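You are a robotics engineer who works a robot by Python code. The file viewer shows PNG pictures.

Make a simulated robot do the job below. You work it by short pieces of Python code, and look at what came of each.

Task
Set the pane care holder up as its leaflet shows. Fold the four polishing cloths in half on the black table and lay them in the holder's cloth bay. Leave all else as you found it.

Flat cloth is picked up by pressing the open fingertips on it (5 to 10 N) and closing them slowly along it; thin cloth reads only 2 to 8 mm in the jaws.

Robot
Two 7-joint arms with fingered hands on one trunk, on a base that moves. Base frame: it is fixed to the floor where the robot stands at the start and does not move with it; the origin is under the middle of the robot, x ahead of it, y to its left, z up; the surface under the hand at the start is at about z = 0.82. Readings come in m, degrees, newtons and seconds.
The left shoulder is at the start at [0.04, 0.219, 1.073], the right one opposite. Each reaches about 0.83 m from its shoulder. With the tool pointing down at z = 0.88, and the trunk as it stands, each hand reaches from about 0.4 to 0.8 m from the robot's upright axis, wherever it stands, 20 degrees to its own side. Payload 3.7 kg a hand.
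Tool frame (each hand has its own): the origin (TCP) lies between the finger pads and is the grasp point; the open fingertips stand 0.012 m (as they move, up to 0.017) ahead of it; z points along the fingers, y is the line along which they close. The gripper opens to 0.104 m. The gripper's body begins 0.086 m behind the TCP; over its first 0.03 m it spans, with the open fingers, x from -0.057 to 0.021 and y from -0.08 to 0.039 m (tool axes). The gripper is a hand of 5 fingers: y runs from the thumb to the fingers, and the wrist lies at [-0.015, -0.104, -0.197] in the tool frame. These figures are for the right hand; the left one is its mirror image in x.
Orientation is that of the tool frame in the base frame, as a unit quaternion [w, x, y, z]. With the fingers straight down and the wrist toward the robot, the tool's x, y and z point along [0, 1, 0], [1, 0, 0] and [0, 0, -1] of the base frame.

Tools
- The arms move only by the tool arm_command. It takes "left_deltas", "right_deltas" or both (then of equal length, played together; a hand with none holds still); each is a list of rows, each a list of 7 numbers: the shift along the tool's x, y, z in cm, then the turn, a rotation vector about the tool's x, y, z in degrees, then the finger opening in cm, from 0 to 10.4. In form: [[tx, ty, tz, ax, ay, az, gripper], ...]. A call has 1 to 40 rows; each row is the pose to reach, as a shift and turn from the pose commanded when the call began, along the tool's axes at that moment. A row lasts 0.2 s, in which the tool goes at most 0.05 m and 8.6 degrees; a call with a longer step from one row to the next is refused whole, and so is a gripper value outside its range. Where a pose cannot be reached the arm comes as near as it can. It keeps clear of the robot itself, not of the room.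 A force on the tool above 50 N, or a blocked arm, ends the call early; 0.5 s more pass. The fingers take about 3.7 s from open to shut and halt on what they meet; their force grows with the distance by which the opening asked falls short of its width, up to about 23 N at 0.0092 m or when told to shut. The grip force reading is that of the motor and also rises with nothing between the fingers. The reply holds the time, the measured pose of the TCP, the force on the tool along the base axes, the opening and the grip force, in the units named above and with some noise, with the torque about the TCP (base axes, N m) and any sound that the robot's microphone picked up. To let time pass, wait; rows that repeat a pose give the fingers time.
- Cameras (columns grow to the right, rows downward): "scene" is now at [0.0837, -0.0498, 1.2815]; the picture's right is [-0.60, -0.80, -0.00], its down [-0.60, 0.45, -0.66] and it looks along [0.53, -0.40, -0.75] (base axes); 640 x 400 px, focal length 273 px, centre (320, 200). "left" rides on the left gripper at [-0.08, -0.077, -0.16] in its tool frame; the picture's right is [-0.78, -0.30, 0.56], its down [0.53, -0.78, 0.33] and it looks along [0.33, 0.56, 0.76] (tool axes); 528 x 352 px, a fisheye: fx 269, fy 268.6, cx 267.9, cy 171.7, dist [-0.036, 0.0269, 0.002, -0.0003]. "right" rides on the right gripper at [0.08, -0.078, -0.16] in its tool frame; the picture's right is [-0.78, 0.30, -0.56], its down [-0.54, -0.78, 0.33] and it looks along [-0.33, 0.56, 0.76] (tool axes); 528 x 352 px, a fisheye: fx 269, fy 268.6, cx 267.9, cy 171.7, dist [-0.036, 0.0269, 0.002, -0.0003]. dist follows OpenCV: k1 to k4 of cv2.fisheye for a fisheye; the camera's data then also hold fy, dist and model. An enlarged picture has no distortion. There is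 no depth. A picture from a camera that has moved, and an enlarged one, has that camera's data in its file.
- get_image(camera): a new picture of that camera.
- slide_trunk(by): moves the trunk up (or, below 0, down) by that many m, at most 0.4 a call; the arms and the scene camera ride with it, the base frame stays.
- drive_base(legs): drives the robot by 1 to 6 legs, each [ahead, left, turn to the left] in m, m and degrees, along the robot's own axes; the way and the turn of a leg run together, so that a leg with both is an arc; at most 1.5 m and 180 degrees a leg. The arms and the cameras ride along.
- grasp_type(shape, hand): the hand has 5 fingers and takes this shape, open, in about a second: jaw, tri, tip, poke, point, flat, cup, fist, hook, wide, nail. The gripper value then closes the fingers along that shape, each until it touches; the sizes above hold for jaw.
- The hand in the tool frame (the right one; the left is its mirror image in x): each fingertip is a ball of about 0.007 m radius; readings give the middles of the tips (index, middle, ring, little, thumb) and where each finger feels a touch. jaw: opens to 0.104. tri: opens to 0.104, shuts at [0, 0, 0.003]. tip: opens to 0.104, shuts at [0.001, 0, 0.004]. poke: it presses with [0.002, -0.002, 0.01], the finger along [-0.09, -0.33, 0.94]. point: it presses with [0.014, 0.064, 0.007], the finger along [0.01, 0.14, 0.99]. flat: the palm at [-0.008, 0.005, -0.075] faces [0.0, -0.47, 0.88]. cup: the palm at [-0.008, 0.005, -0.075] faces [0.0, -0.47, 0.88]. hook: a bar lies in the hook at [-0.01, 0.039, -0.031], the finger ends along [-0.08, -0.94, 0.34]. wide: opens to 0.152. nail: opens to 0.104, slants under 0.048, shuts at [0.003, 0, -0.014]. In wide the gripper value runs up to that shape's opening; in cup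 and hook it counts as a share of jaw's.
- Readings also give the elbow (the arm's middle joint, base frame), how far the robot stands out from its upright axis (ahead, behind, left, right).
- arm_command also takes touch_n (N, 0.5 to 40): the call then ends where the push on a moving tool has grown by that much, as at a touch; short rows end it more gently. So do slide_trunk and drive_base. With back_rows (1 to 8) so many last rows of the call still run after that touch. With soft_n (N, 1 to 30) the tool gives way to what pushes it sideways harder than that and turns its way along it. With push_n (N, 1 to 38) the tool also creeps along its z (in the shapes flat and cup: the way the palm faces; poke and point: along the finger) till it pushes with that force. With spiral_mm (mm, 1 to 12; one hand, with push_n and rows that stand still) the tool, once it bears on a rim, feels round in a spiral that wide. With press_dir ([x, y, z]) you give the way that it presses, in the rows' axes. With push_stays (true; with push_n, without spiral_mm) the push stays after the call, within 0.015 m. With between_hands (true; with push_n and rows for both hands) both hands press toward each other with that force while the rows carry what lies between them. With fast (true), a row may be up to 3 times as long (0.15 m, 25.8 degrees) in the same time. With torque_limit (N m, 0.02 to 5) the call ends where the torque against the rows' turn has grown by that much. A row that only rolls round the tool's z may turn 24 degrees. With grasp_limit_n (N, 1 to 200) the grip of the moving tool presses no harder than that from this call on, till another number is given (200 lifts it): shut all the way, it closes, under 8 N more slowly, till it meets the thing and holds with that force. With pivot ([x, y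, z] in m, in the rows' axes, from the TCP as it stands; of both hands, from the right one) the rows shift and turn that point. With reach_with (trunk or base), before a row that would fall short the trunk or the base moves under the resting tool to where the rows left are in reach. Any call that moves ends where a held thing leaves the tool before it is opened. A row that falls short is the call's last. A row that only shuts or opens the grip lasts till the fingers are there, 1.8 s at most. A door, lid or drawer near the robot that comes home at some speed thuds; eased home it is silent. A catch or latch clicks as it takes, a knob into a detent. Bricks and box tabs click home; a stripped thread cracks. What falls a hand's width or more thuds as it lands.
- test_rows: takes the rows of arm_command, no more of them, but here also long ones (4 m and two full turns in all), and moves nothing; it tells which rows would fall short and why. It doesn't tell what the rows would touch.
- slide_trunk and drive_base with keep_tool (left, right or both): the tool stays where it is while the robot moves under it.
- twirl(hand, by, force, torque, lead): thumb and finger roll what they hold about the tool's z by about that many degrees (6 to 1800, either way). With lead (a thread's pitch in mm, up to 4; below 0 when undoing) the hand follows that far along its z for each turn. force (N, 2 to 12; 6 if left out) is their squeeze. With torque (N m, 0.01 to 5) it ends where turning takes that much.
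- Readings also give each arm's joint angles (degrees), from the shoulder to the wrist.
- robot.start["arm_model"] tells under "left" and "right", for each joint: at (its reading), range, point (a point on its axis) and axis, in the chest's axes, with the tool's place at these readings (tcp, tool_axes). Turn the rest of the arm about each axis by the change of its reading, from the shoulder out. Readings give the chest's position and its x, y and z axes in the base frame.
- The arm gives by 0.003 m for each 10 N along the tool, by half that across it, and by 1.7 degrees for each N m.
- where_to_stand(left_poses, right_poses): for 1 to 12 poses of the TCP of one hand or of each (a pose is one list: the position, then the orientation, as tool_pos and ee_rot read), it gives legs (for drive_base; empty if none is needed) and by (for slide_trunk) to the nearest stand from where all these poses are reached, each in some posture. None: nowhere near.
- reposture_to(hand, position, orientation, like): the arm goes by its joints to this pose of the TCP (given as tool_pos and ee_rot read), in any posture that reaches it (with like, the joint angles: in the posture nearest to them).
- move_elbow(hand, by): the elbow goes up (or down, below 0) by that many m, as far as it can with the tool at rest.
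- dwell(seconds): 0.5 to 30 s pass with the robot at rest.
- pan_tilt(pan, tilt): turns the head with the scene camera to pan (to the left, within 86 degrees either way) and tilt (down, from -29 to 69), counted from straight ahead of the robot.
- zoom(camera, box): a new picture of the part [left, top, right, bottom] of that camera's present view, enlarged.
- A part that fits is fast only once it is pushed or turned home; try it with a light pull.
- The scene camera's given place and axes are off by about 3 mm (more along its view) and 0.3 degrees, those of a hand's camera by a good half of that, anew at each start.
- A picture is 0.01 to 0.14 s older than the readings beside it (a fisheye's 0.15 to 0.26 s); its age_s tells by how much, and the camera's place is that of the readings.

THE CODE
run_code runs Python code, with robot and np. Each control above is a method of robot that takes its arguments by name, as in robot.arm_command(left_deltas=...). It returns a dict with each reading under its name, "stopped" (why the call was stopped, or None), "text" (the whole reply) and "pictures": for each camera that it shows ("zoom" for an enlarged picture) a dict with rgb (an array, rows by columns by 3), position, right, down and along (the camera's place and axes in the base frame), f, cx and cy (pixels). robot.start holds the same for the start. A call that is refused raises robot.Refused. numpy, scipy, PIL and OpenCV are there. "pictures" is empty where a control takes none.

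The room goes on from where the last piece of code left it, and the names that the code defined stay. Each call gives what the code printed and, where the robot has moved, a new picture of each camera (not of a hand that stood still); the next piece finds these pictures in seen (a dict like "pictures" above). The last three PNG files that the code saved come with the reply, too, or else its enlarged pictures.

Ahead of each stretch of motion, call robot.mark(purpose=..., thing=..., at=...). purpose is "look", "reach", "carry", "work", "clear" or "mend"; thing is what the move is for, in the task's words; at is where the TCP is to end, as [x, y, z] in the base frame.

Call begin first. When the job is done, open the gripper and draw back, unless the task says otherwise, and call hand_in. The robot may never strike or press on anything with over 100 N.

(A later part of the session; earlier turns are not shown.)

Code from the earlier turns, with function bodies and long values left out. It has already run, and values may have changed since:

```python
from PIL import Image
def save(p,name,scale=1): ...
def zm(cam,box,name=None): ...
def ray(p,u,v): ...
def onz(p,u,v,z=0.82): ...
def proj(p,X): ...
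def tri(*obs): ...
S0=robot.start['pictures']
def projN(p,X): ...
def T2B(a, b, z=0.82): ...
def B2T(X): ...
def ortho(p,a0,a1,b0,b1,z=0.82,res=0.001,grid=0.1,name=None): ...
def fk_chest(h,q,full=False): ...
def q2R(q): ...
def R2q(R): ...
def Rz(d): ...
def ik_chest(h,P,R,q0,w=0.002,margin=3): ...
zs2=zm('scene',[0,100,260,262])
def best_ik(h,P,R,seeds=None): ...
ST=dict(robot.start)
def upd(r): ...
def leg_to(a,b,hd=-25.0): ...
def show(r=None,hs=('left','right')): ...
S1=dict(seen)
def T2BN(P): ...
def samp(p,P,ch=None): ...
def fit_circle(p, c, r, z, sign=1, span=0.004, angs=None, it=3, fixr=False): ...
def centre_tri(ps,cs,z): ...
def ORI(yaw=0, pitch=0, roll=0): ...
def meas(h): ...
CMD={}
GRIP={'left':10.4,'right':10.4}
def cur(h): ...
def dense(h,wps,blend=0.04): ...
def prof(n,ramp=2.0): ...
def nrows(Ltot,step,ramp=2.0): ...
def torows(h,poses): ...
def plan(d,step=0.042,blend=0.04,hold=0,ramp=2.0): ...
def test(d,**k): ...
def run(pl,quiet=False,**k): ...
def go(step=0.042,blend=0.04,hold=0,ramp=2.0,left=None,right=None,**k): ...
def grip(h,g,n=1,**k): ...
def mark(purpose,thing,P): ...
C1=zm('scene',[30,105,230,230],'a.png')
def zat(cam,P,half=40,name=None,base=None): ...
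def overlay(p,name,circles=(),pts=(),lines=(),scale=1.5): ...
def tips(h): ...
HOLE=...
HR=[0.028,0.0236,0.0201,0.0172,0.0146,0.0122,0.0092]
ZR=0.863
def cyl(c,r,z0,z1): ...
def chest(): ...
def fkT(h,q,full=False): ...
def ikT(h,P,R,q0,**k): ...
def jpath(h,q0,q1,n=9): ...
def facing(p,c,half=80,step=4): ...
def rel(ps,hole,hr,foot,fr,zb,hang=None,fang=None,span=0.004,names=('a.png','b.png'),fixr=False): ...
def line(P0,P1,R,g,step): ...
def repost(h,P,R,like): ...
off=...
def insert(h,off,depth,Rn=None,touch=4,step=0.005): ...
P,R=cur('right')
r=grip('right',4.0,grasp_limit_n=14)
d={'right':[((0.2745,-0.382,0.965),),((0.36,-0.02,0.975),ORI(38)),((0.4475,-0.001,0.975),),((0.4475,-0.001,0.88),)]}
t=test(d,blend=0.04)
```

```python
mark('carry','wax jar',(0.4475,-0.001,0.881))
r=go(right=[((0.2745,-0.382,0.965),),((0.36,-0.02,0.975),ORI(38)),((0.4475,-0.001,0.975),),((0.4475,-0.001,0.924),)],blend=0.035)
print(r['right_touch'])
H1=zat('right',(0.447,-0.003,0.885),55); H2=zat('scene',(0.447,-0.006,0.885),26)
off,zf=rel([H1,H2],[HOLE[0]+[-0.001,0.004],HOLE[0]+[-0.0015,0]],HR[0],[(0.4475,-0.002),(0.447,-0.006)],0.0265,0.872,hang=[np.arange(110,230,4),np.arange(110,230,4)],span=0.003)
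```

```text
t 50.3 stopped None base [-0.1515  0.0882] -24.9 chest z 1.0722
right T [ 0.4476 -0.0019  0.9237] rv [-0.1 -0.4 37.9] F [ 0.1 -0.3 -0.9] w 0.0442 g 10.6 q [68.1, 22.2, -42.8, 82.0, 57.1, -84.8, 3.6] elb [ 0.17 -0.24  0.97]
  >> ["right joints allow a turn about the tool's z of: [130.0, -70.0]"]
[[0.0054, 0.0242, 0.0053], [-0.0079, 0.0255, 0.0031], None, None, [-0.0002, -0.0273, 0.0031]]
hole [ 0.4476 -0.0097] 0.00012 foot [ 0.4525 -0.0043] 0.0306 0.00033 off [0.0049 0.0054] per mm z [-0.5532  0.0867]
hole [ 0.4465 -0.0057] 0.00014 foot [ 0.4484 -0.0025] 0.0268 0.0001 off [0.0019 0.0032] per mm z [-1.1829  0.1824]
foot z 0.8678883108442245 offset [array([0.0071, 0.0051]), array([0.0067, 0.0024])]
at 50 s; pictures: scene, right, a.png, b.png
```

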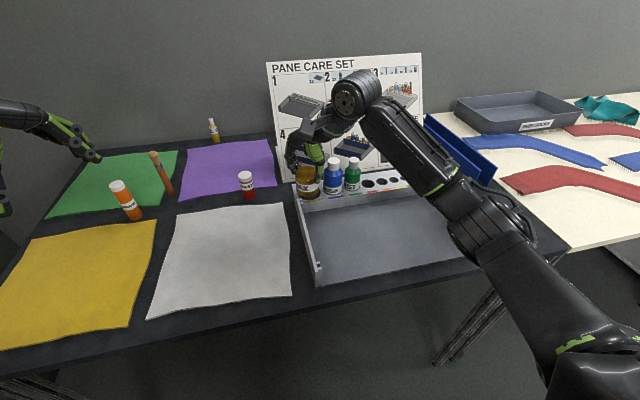

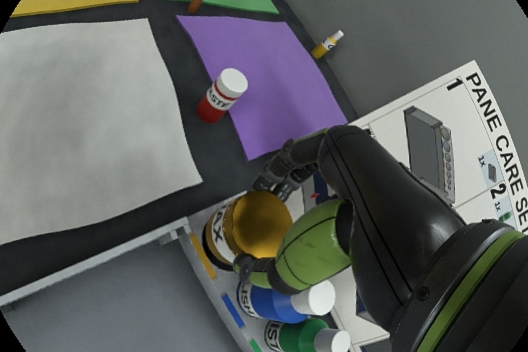

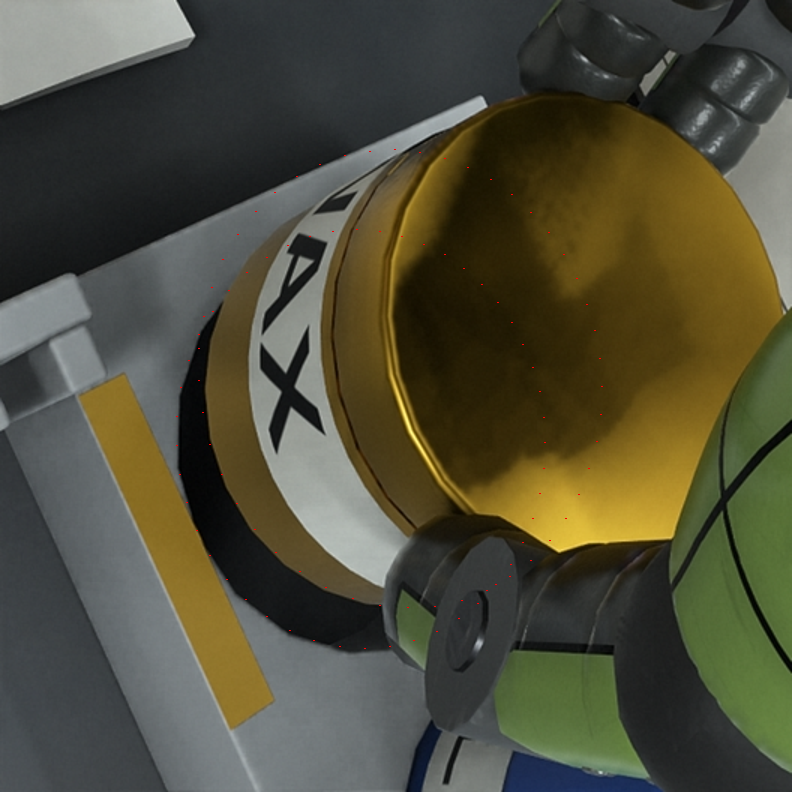

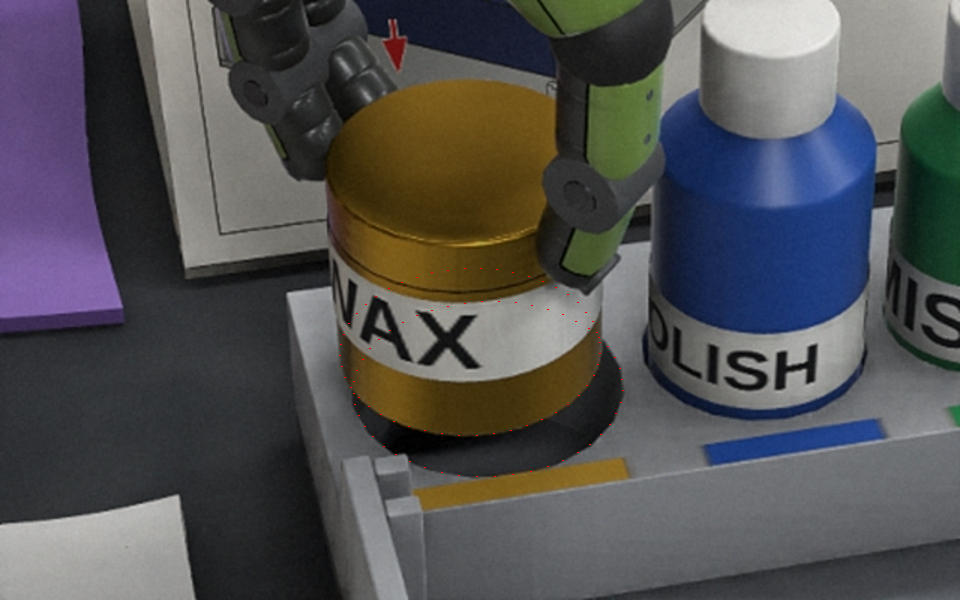

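```python
off,zf=rel([H1,H2],[(0.4476,-0.0097),(0.4465,-0.0057)],HR[0],[(0.4488,-0.007),(0.4484,-0.0025)],0.0268,0.872,hang=[np.arange(140,240,4),np.arange(130,270,4)],fang=[np.arange(130,215,3),np.arange(100,250,4)],span=0.0015,fixr=True)
for p in (H1,H2):
    c=fit_circle(p,B2T(onz(p,*((588/1.5,340/1.5) if p is H1 else (473/1.5,162/1.5)),zf+0.050)),0.0265,zf+0.050,sign=0,span=0.002,it=4); print(c)
```

```text
hole [ 0.4477 -0.0101] 0.0001 foot [ 0.4487 -0.0056] 0.0268 4e-05 off [0.001  0.0044] per mm z [-0.535   0.0932]
hole [ 0.4465 -0.0058] 0.00015 foot [ 0.4484 -0.0025] 0.0268 0.0001 off [0.0018 0.0033] per mm z [-1.1828  0.1823]
foot z 0.8735031505894715 offset [array([0.0002, 0.0046]), array([0.0001, 0.0035])]
(array([ 0.4478, -0.0048]), np.float64(0.02625266887841092), np.float64(0.00037801865324589914))
(array([ 0.4447, -0.0019]), np.float64(0.02668711315703349), np.float64(0.00039547650292996034))
at 50 s; pictures: a.png, b.png
```

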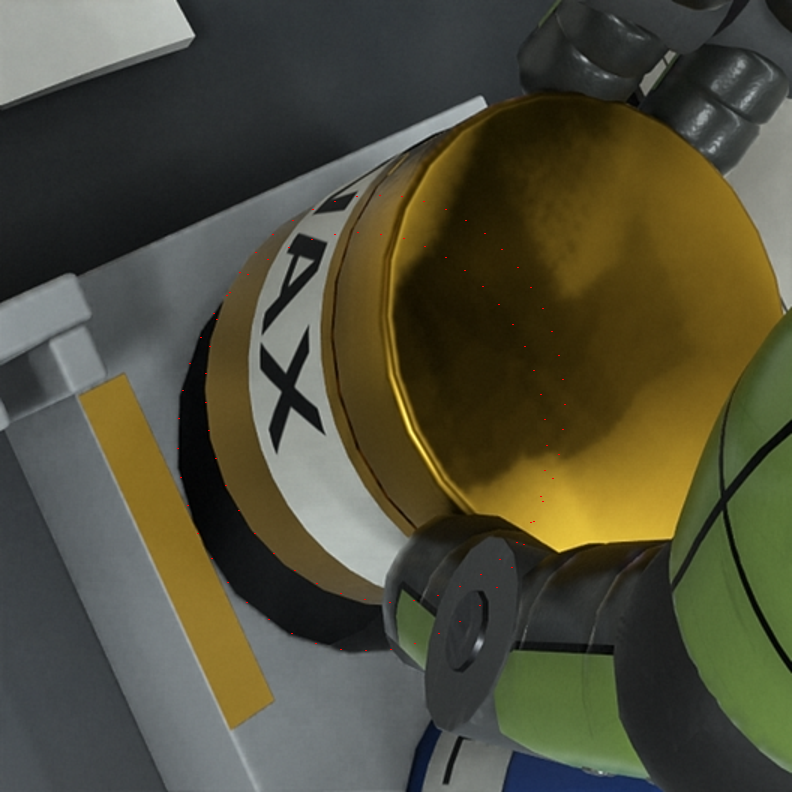

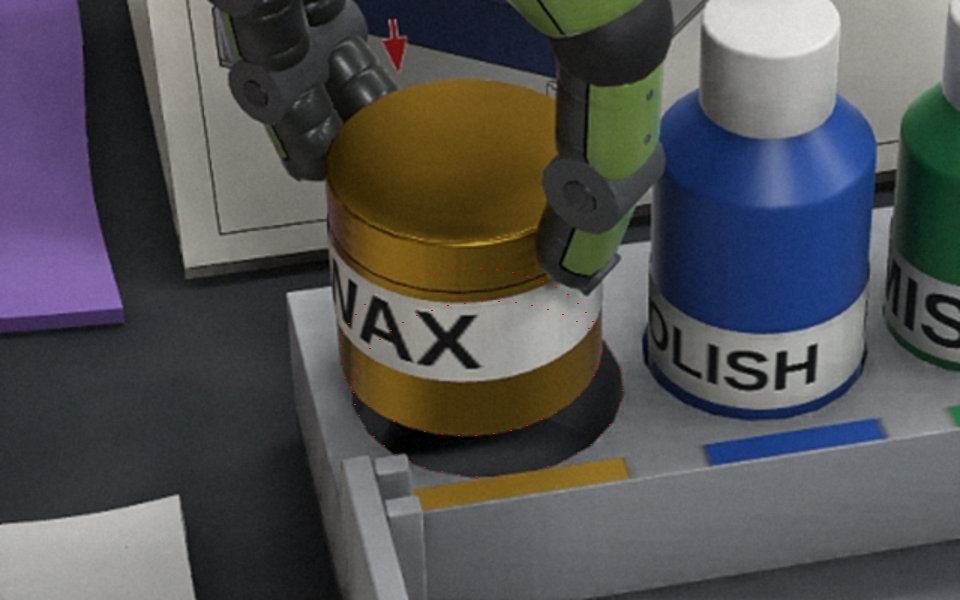

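```python
P,R=cur('right'); g=GRIP['right']; Pn=P+np.array([-0.0002,-0.004,-0.004])
r=run({'right':[(Pn,R,g)]+line(Pn,Pn+[0,0,-0.044],R,g,0.005)},touch_n=4)
print(r['right_touch'])
H2=zat('scene',(0.45,-0.03,0.9),35,'a.png')
```

```text
t 53.1 stopped stopped in row 10 (right hand): the force on the tool changed by as much as was asked; the commanded pose now lies on the row's line, as far along as the tool got base [-0.1515  0.0882] -24.9 chest z 1.0721
right T [ 0.448  -0.0054  0.8822] rv [-0.1 -0.2 37.9] F [0.3 0.4 0.1] w 0.0439 g 10.7 q [63.3, 23.2, -43.4, 82.7, 55.3, -80.7, 2.5] elb [ 0.16 -0.24  0.95]
  >> ["right joints allow a turn about the tool's z of: [140.0, -70.0]", "stopped in row 10 (right hand): the force on the tool changed by as much as was asked; the commanded pose now lies on the row's line, as far along as the tool got"]
[[0.0063, 0.0237, 0.0039], [-0.0075, 0.0255, 0.0039], None, None, [-0.0024, -0.0275, 0.0039]]
at 53 s; pictures: scene, right, a.png
```

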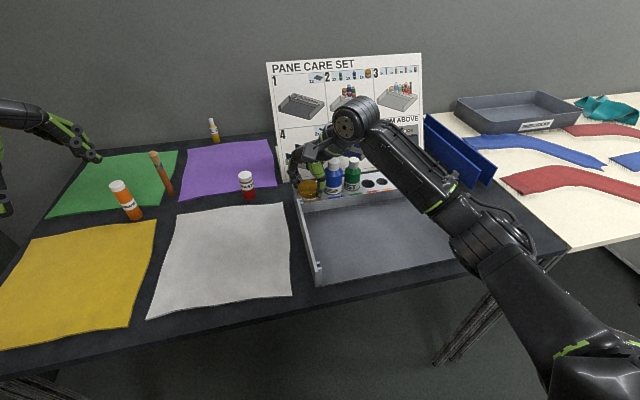

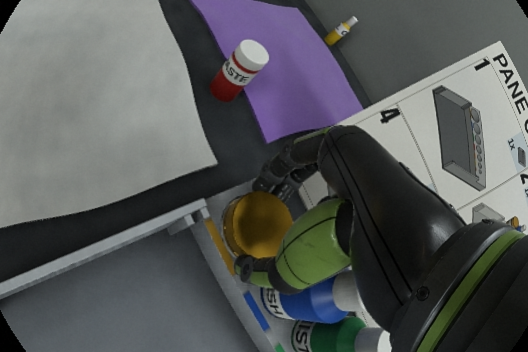

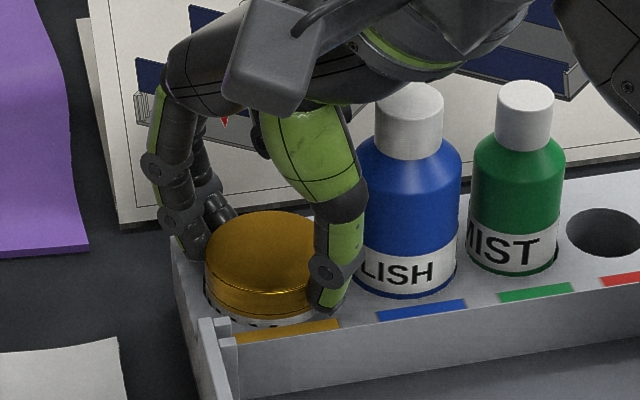

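```python
mark('clear','wax jar',(0.27,-0.33,1.03))
r=grip('right',6.3,quiet=True)
P,R=cur('right')
d={'right':[(P+[0,0,0.10],None,6.3),((0.27,-0.33,1.03),ORI(0),6.3)]}
t=test(d,blend=0.02)
if 'every row' in t['text']: r=go(blend=0.02,**d)
C2=zm('scene',[100,105,280,230],'a.png')
overlay(zat('scene',(0.45,-0.1,0.89),45),'b.png',circles=[(*HOLE[i],ZR,HR[i]) for i in range(3,7)])
```

```text
>> ["right joints allow a turn about the tool's z of: [140.0, -70.0]"]
14 every row is in reach
right fingertips at the last pose, as now bent (base frame): [[0.145, -0.422, 1.025], [0.137, -0.439, 1.025], [0.09, -0.434, 1.087], [0.083, -0.444, 1.094], [0.069, -0.397, 1.026]]
t 57.7 stopped None base [-0.1515  0.0882] -24.9 chest z 1.0728
right T [ 0.271  -0.3317  1.0298] rv [0.2 0.  0.3] F [0.2 0.3 0.1] w 0.0653 g 0.1 q [51.1, 78.5, -13.8, 109.7, 80.0, -94.1, 22.1] elb [-0.05 -0.44  1.05]
  >> ["right joints allow a turn about the tool's z of: [40.0, -90.0]"]
at 58 s; pictures: scene, right, a.png, b.png
```

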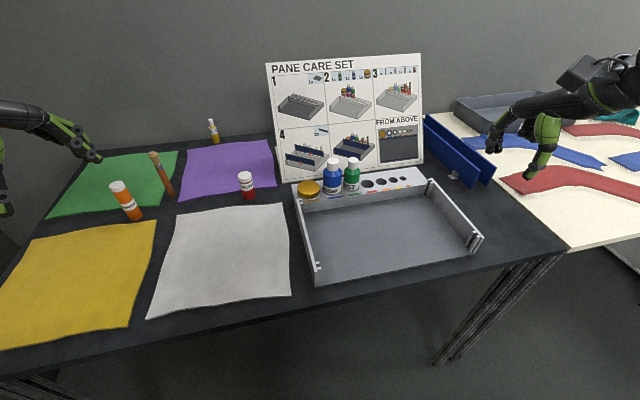

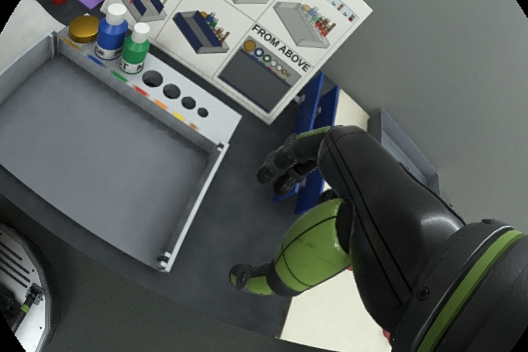

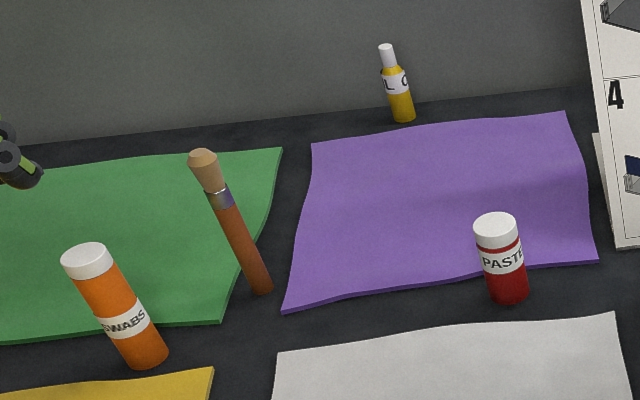

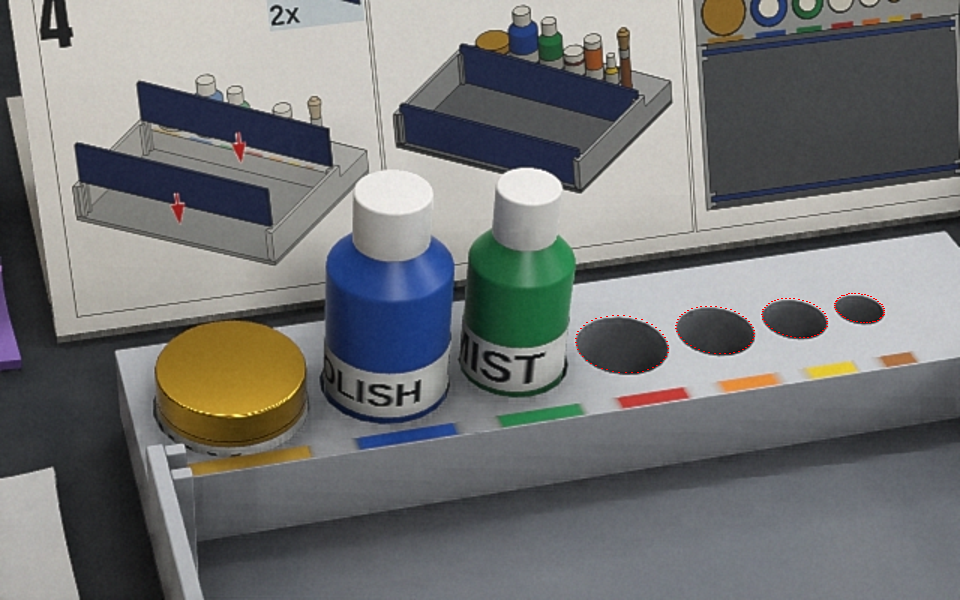

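```python
IT={}
for n,o in dict(oil=((zs2,420,26),(C1,436,36),(C2,385,46)),oilfoot=((zs2,448,89),(C1,463,105),(C2,404,117)),paste=((zs2,501,220),(C1,502,207),(C2,495,224)),swab=((zs2,92,267),(C1,80,235),(C2,85,256)),brush=((zs2,208,162),(C1,205,138),(C2,202,155)),ferr=((zs2,237,199),(C1,230,180),(C2,220,198)),brushfoot=((zs2,298,269),(C1,286,269),(C2,262,288)),
  puFL=((zs2,359,117),(C1,365,131),(C2,312,143)),puNL=((zs2,311,296),(C1,299,292),(C2,282,312)),puNR=((zs2,609,240),(C1,622,244),(C2,598,260)),whFR=((zs2,619,297),(C1,624,292),(C2,615,311)),whFL=((zs2,303,341),(C1,287,331),(C2,278,351)),grFR=((zs2,331,121),(C1,336,135),(C2,282,147)),yeFR=((zs2,242,356),(C1,221,345),(C2,214,367)),tabFL=((zs2,79,120),(C1,60,137))).items():
    X,e=tri(*o); IT[n]=B2T(X); print(n,IT[n],e)
L1=robot.get_image(camera='left')['pictures']['left']
p=zm('left',[130,40,300,210],'a.png'); p2=zm('left',[90,220,260,352],'b.png'); p3=zm('scene',[0,120,200,260],'c.png')
```

```text
oil [0.8216 0.2429 0.8993] [0.0007, 0.0009, 0.0009]
oilfoot [0.8186 0.2429 0.8218] [0.0017, 0.0018, 0.0002]
paste [0.5129 0.1402 0.8903] [0.0001, 0.0005, 0.0005]
swab [0.4934 0.4061 0.92  ] [0.0006, 0.0008, 0.0007]
brush [0.5558 0.3342 0.9508] [0.0006, 0.0008, 0.0005]
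ferr [0.5545 0.335  0.9145] [0.001, 0.0012, 0.0002]
brushfoot [0.5597 0.3384 0.8229] [0.0005, 0.0014, 0.0009]
puFL [0.7743 0.3273 0.8276] [0.0011, 0.001, 0.0007]
puNL [0.5203 0.3155 0.8273] [0.0004, 0.001, 0.0011]
puNR [0.5389 0.0668 0.8215] [0.0003, 0.0003, 0.0005]
whFR [0.4633 0.0597 0.8298] [0.0002, 0.0007, 0.0005]
whFL [0.4723 0.3097 0.8286] [0.0007, 0.0005, 0.0004]
grFR [0.7756 0.3562 0.826 ] [0.0015, 0.0009, 0.0007]
yeFR [0.4685 0.3548 0.8263] [0.0003, 0.001, 0.0009]
tabFL [0.8778 0.6636 0.8006] [0.0024, 0.0024]
at 58 s; pictures: a.png, b.png, c.png
```

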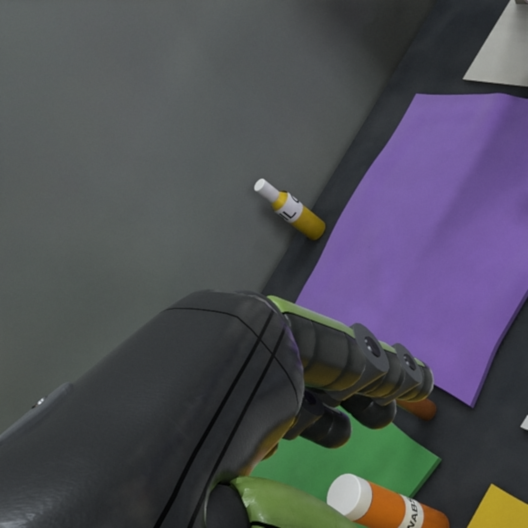

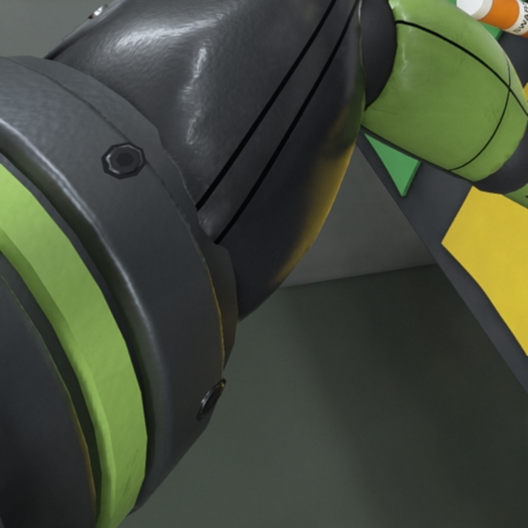

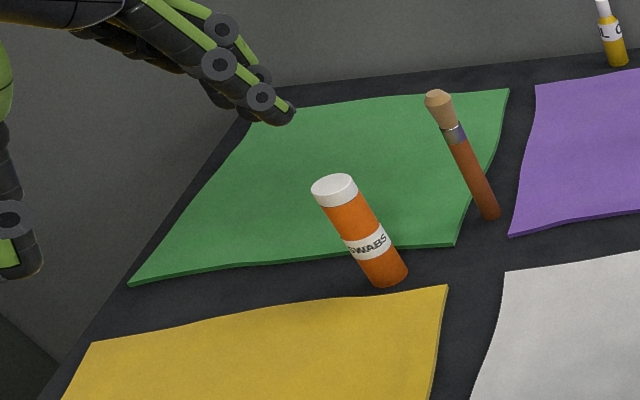

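```python
for p_,pts in ((p2,[(283,287),(438,264)]),(p3,[(0,315),(60,368)])):
    print([B2T(onz(p_,u,v,0)) for u,v in pts])
for n,p_ in (('a.png',S0['left']),('b.png',S1['right']),('c.png',seen['scene'])):
    im=np.asarray(p_['rgb']).astype(float); im=np.clip(255*(im/160)**0.7,0,255).astype('uint8'); Image.fromarray(im).resize((im.shape[1]*2,im.shape[0]*2),Image.BICUBIC).save(n)
```

```text
[array([1.4025, 1.6948, 0.    ]), array([0.9681, 1.2061, 0.    ])]
[array([1.4925, 1.7976, 0.    ]), array([1.2984, 1.5838, 0.    ])]
at 58 s; pictures: a.png, b.png, c.png
```

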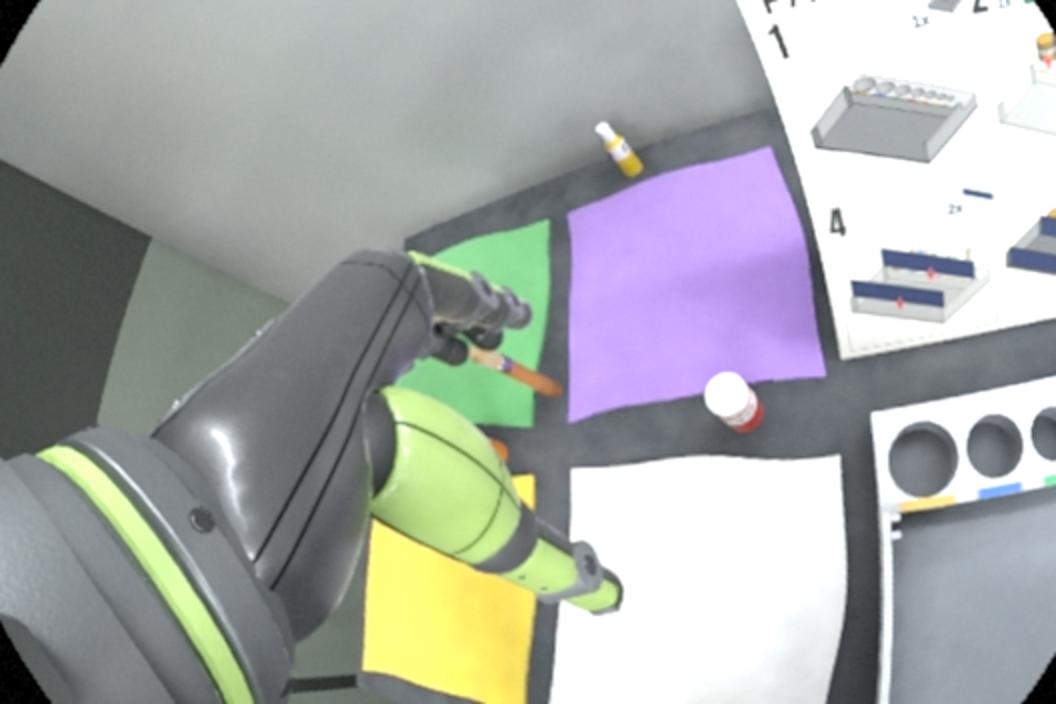

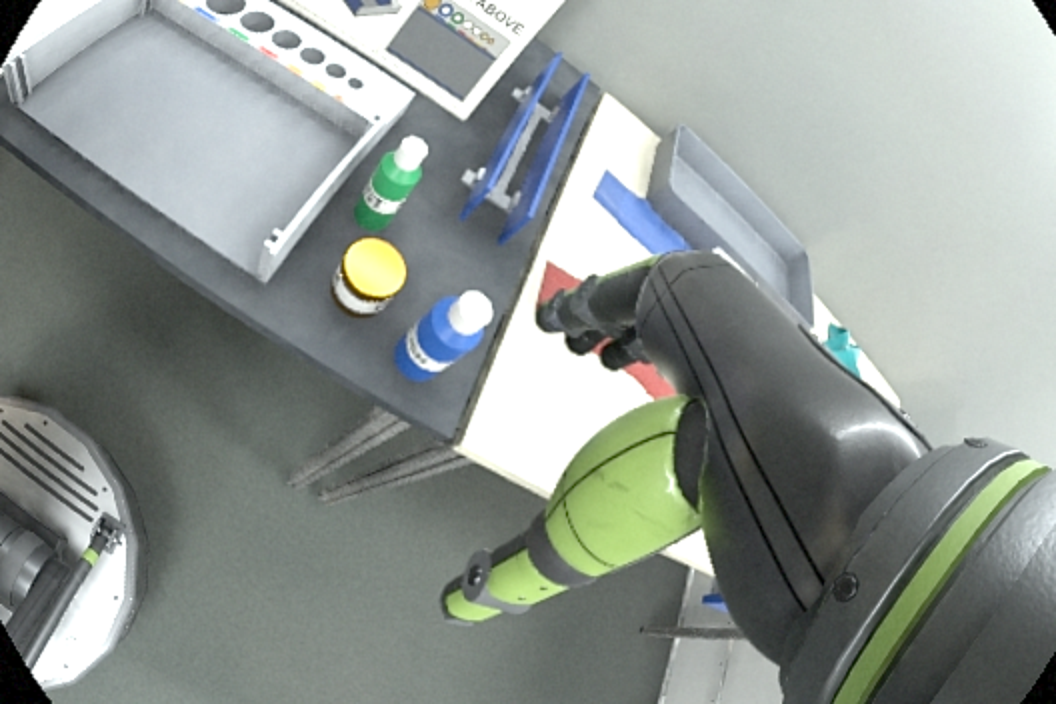

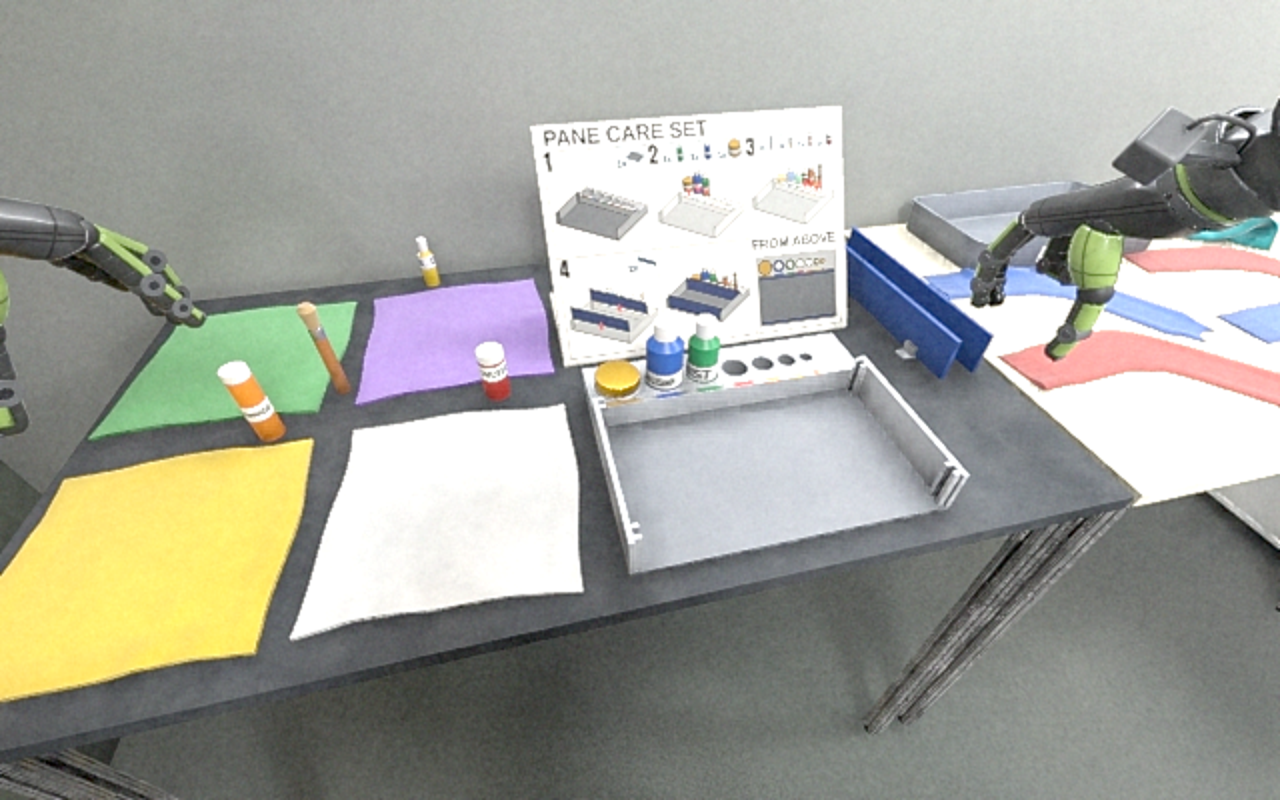

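```python
def plane(p,a,b):
    o,d1=ray(p,*a); _,d2=ray(p,*b); n=np.cross(d1,d2); n/=np.linalg.norm(n); return o,n
def line2(pl,zs=(0,0.82,1.1)):
    N=np.array([n for o,n in pl]); c=np.array([n@o for o,n in pl]); out=[]
    for z in zs:
        xy=np.linalg.lstsq(N[:,:2],c-N[:,2]*z,rcond=None)[0]; out.append(B2T([xy[0],xy[1],z]))
    return out
pl=[plane(S0['left'],(0,79.5),(145,151.5)),plane(p2,(283,287),(438,264)),plane(p3,(0,315),(60,368))]
print([n for o,n in pl]); print(line2(pl))
s=seen['scene']
for uv in [(0,367),(567,249),(273,132),(100,149),(430,114)]: print(uv,B2T(onz(s,*uv,0.822)))
print(B2T(onz(s,439,365,0)))
```

```text
[array([-0.6583,  0.7528,  0.0013]), array([-0.3966,  0.9179,  0.0096]), array([-0.3868,  0.922 ,  0.0151])]
[array([0.8598, 1.0927, 0.    ]), array([0.8486, 1.0651, 0.82  ]), array([0.8448, 1.0557, 1.1   ])]
(0, 367) [0.1898 0.5212 0.822 ]
(567, 249) [ 0.1962 -0.5194  0.822 ]
(273, 132) [0.8442 0.0511 0.822 ]
(100, 149) [0.848  0.6064 0.822 ]
(430, 114) [ 0.861  -0.5639  0.822 ]
[ 0.2268 -0.5005  0.    ]
at 58 s; pictures: none, as the robot has not moved
```

```python
def ikS(h,stand,P,R,q0,dz=0,**k):
    a,b,hd=stand; Rc=Rz(hd); C=np.array([a,b,1.0725+dz])
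    q,e,an=ik_chest(h,Rc.T@(np.array(P)-C),Rc.T@R,q0,**k)
    pts=fk_chest(h,q,True)[2]
    return q,e,C+Rc@pts[3],C+Rc@pts[5]
qL=np.array(ST['left_joint angles'])
seq=[('oil',(0.818,0.243,0.875),ORI(82,0,-45)),('h6',(0.4516,-0.225,0.885),ORI(50,0,-45)),('paste',(0.513,0.14,0.885),ORI(-10)),('h4',(0.4504,-0.155,0.89),ORI(-15)),('swab',(0.493,0.406,0.915),ORI(0)),('h5',(0.451,-0.1926,0.92),ORI(-15)),('brush',(0.557,0.336,0.91),ORI(0)),('h7',(0.452,-0.252,0.92),ORI(-15))]
for stand in [(0.0,0.03,-25),(-0.01,0.0,-30),(0.02,-0.03,-15)]:
    print(stand); q=qL
    for n,P,R in seq:
        q,e,el,wr=ikS('left',stand,P,R,q); print('  ',n,q.round(0),round(e,4),'elbow',el.round(2),'wrist',wr.round(2))
```

```text
(0.0, 0.03, -25)
   oil [  75.   50.  -76.   66. -155.   80.  -35.] 0.0 elbow [0.42 0.33 1.02] wrist [0.65 0.16 1.  ]
   h6 [  91.   -3. -102.   93. -134.  112.    3.] 0.0 elbow [0.4  0.05 1.08] wrist [ 0.27 -0.21  1.01]
   paste [ 102.   78. -101.  132. -123.   76. -107.] 0.0 elbow [0.33 0.46 1.09] wrist [0.41 0.17 1.08]
   h4 [  98.   20.  -96.  107. -120.   89.  -82.] 0.0 elbow [0.44 0.17 1.11] wrist [ 0.35 -0.11  1.09]
   swab [ 104.  120.  -89.  121. -106.   71. -153.] 0.0 elbow [0.13 0.53 1.04] wrist [0.39 0.42 1.11]
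   h5 [  98.   13.  -91.   98. -119.   93.  -86.] 0.0 elbow [0.43 0.13 1.11] wrist [ 0.35 -0.15  1.12]
   brush [  99.  103.  -90.  117. -112.   70. -138.] 0.0 elbow [0.22 0.52 1.06] wrist [0.45 0.35 1.11]
   h7 [  97.    3.  -91.   83. -119.   90.  -90.] 0.0 elbow [0.41 0.08 1.11] wrist [ 0.36 -0.21  1.12]
(-0.01, 0.0, -30)
   oil [  73.   61.  -76.   69. -153.   76.  -36.] 0.0 elbow [0.41 0.32 1.03] wrist [0.65 0.16 1.  ]
   h6 [  95.    7. -107.  104. -129.  112.   10.] 0.0 elbow [0.42 0.03 1.1 ] wrist [ 0.27 -0.21  1.01]
   paste [ 101.   92.  -99.  134. -122.   75. -115.] 0.0 elbow [0.3  0.44 1.07] wrist [0.41 0.17 1.08]
   h4 [  97.   32.  -95.  115. -122.   92.  -81.] 0.0 elbow [0.45 0.16 1.11] wrist [ 0.35 -0.11  1.09]
   swab [ 107.  128.  -88.  116. -104.   73. -163.] 0.0 elbow [0.12 0.49 1.02] wrist [0.39 0.42 1.11]
   h5 [  97.   25.  -90.  108. -120.   95.  -85.] 0.0 elbow [0.45 0.13 1.11] wrist [ 0.35 -0.15  1.12]
   brush [ 100.  113.  -90.  114. -109.   69. -147.] 0.0 elbow [0.2  0.48 1.05] wrist [0.45 0.35 1.11]
   h7 [  97.   15.  -91.   95. -120.   93.  -87.] 0.0 elbow [0.43 0.07 1.11] wrist [ 0.36 -0.21  1.12]
(0.02, -0.03, -15)
   oil [  75.   42.  -76.   62. -156.   74.  -40.] 0.0 elbow [0.4  0.3  1.02] wrist [0.65 0.16 1.  ]
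   h6 [  93.   -6. -103.  102. -134.  112.    4.] 0.0 elbow [0.4  0.04 1.08] wrist [ 0.27 -0.21  1.01]
   paste [ 104.   75. -104.  129. -120.   70. -114.] 0.0 elbow [0.29 0.44 1.09] wrist [0.41 0.17 1.08]
   h4 [ 100.   17.  -98.  112. -120.   86.  -82.] 0.0 elbow [0.43 0.17 1.12] wrist [ 0.35 -0.11  1.09]
   swab [ 105.  110.  -93.  113. -102.   68. -161.] 0.0 elbow [0.11 0.49 1.05] wrist [0.39 0.42 1.11]
   h5 [ 100.   11.  -92.  104. -118.   90.  -86.] 0.0 elbow [0.43 0.13 1.12] wrist [ 0.35 -0.15  1.12]
   brush [  99.   95.  -92.  110. -108.   66. -146.] 0.0 elbow [0.19 0.48 1.07] wrist [0.45 0.35 1.11]
   h7 [  99.    1.  -92.   91. -118.   89.  -89.] 0.0 elbow [0.41 0.08 1.12] wrist [ 0.36 -0.21  1.12]
at 58 s; pictures: none, as the robot has not moved
```

```python
mark('reach','yellow oil bottle',(0.818,0.243,0.892))
r=upd(robot.drive_base(legs=[leg_to(0.0,0.04,-25-17)])); CMD.clear(); show(r)
r=upd(robot.grasp_type(shape='tip',hand='left')); print(r['left_fingertips'],r['left_width']); GRIP['left']=10.4
RO=ORI(85,0,-40); PO=np.array([0.815,0.243,0.894])
d={'left':[((0.62,0.22,1.06),ORI(30,0,-15),6),(PO-RO[:,2]*0.075,RO,3.5)]}
t=test(d)
t=test({'left':d['left']+[(PO,)]})
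```

```text
t 59.6 stopped None base [-0.003   0.0432] -42.1 chest z 1.0728
left T [0.5197 0.163  1.0602] rv [ -0.1   0.1 -47.1] F [-0.2 -0.1 -0.2] w 0.1037 g 0.0 q [103.6, 65.6, -70.9, 105.4, -83.5, 82.3, -167.0] elb [0.32 0.47 1.12]
right T [ 0.2795 -0.485   1.029 ] rv [  0.2   0.  -16.8] F [0.2 0.2 0. ] w 0.0653 g 0.1 q [51.1, 78.6, -13.8, 109.8, 80.0, -94.0, 22.1] elb [-0.06 -0.5   1.05]
[[0.0002, 0.0578, 0.002], [0.0085, -0.0025, -0.0454], [0.026, -0.0069, -0.0528], [0.0373, -0.0092, -0.0563], [0.0002, -0.0594, 0.0014]] 0.0977
21 every row is in reach
left fingertips at the last pose, as now bent (base frame): [[0.83, -0.05, 0.95], [0.767, -0.084, 0.981], [0.75, -0.079, 0.975], [0.74, -0.075, 0.971], [0.772, -0.152, 0.95]]
23 every row is in reach
left fingertips at the last pose, as now bent (base frame): [[0.872, -0.074, 0.892], [0.809, -0.108, 0.923], [0.792, -0.103, 0.918], [0.781, -0.099, 0.914], [0.814, -0.176, 0.892]]
at 61 s; pictures: scene, right, left
```

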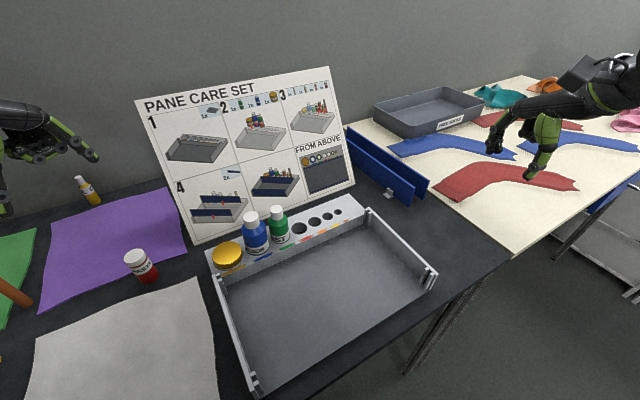

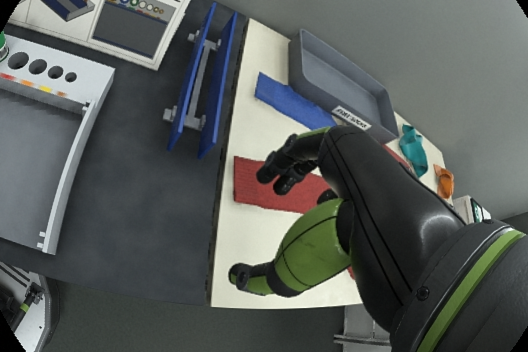

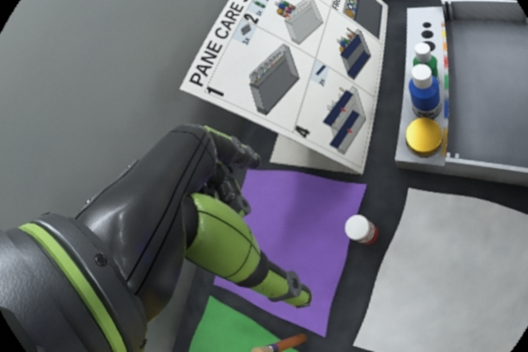

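```python
r=go(**d); print(r['left_fingertips'])
G1=zat('left',(0.818,0.243,0.88),45,'a.png'); G2=zat('scene',(0.818,0.243,0.89),30,'b.png')
```

```text
t 67.2 stopped None base [-0.003   0.0432] -42.1 chest z 1.0718
left T [0.7677 0.2472 0.9513] rv [-32.  -29.5  81.2] F [-0.3 -0.3 -0.4] w 0.0355 g 0.1 q [89.6, 40.7, -84.9, 69.0, -144.4, 92.6, -39.4] elb [0.4  0.35 1.07]
  >> ["left joints allow a turn about the tool's z of: [60.0, -60.0]"]
[[0.0, 0.0239, 0.0041], [0.0089, -0.004, -0.0471], [0.0252, -0.0064, -0.0546], [0.0373, -0.0083, -0.0616], [0.0003, -0.0251, 0.0031]]
at 67 s; pictures: scene, left, a.png, b.png
```

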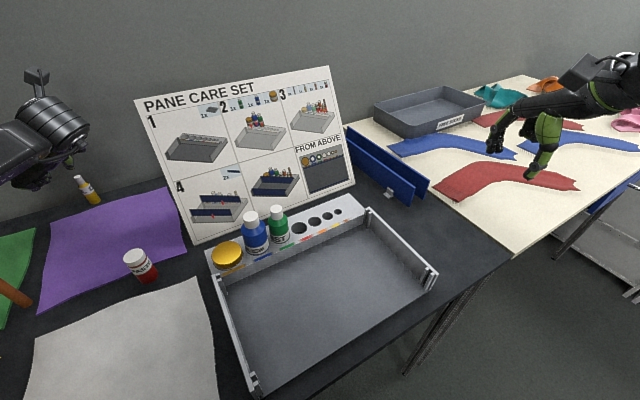

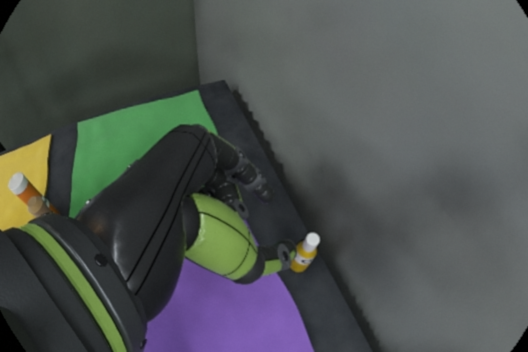

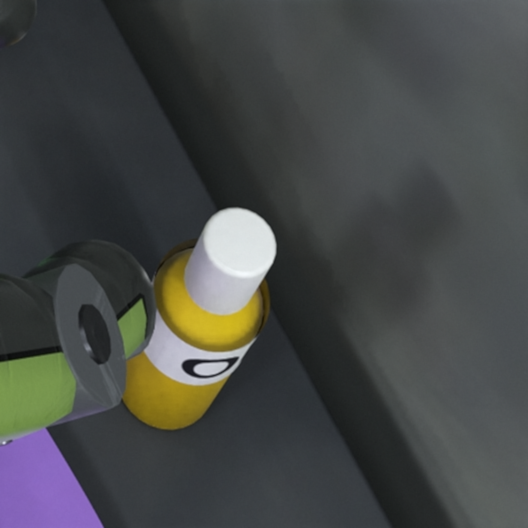

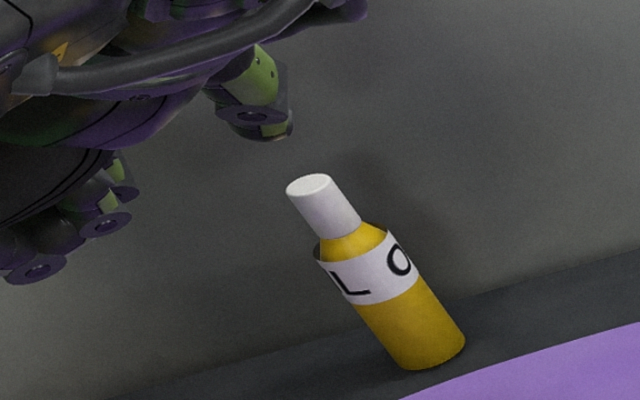

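```python
X,e=tri((G1,240,242),(G2,309,184.5)); X=B2T(X); print('cap',X,e)
for z in (0.899,0.902):
    c=fit_circle(G1,B2T(onz(G1,240,242,z)),0.0058,z,sign=0,span=0.0012); print(z,c)
f=fit_circle(G1,B2T(onz(G1,168,385,0.823)),0.0108,0.823,sign=0,span=0.002,angs=np.arange(170,300,4)); print('foot',f)
print('scene cap',fit_circle(G2,X[:2],0.0058,X[2],sign=0,span=0.001))
print('table edge',B2T(onz(G1,104,0,0.823)),B2T(onz(G1,390,525,0.823)))
overlay(G1,'a.png',circles=[(*c[0],0.902,c[1]),(*f[0],0.823,f[1])],pts=tips('left'))
overlay(G2,'b.png',pts=tips('left'))
```

```text
cap [0.8059 0.2376 0.9063] [0.0012, 0.0012]
0.899 (array([0.8089, 0.2385]), np.float64(0.006477697294324781), np.float64(4.7070790665424377e-05))
0.902 (array([0.8077, 0.2376]), np.float64(0.0063930461656299), np.float64(4.85593130072166e-05))
foot (array([0.8082, 0.2386]), np.float64(0.010722797772518545), np.float64(1.1699982868389538e-05))
scene cap (array([0.8063, 0.2392]), np.float64(0.006676761676633392), np.float64(0.00020499922777564728))
table edge [0.8368 0.3323 0.823 ] [0.8391 0.1945 0.823 ]
at 67 s; pictures: a.png, b.png
```

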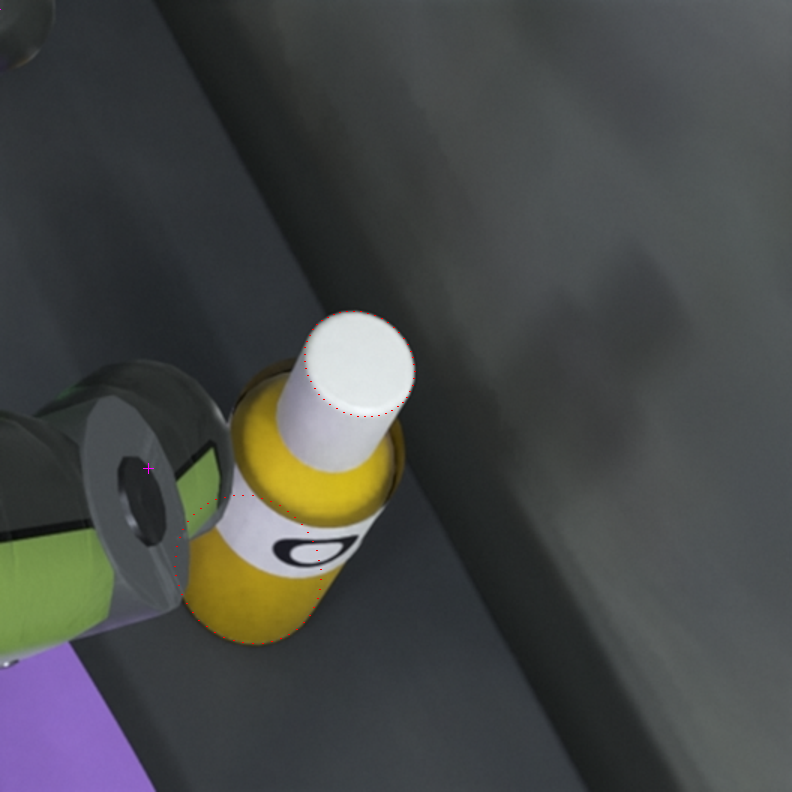

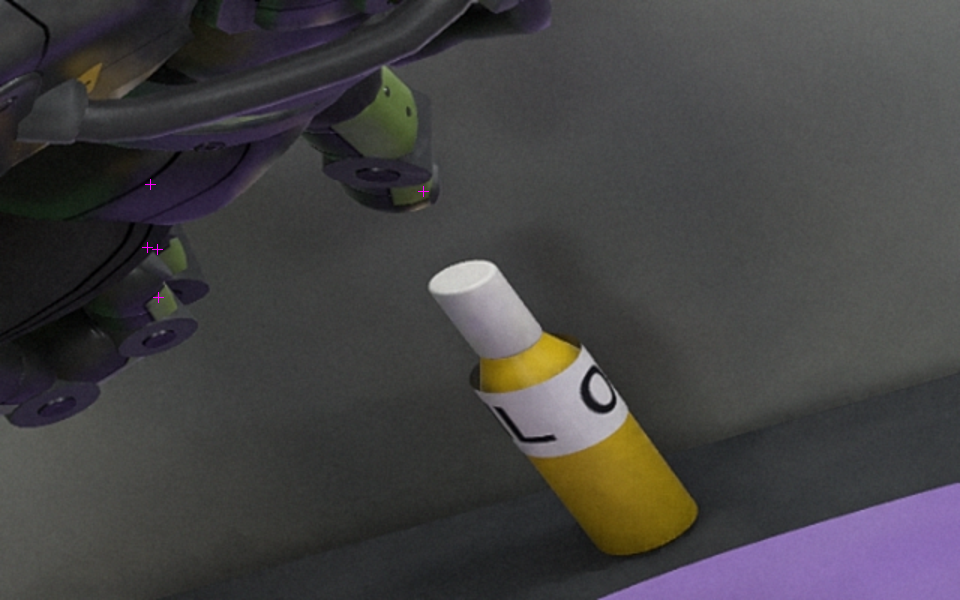

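```python
PO=np.array([0.8048,0.2382,0.8975])
r=go(left=[(PO-RO[:,2]*0.03,RO,3.0),(PO,RO,3.0)],step=0.022)
G1=zat('left',(0.808,0.238,0.89),45); G2=zat('scene',(0.808,0.238,0.89),22)
for z in (0.902,0.905):
    c=fit_circle(G1,(0.8075,0.2376),0.0064,z,sign=0,span=0.002); print(z,c)
overlay(G1,'a.png',circles=[(*c[0],0.905,c[1])],pts=tips('left'),lines=[tips('left')[[0,4]]])
overlay(G2,'b.png',pts=tips('left')); print(tips('left')[[0,4]])
```

```text
t 69.3 stopped None base [-0.003   0.0432] -42.1 chest z 1.0717
left T [0.8058 0.2384 0.8971] rv [-32.2 -29.6  81.3] F [-0.3 -0.1 -0.4] w 0.0298 g 0.0 q [85.1, 32.8, -86.3, 52.8, -146.2, 82.2, -39.5] elb [0.41 0.31 1.05]
  >> ["left joints allow a turn about the tool's z of: [60.0, -30.0]"]
0.902 (array([0.8085, 0.2367]), np.float64(0.006312921610473747), np.float64(4.7798015122153033e-05))
0.905 (array([0.8075, 0.2354]), np.float64(0.006197646358031808), np.float64(4.616368410159362e-05))
[[0.8102 0.2601 0.8946]
 [0.8052 0.2153 0.8943]]
at 69 s; pictures: scene, left, a.png, b.png
```

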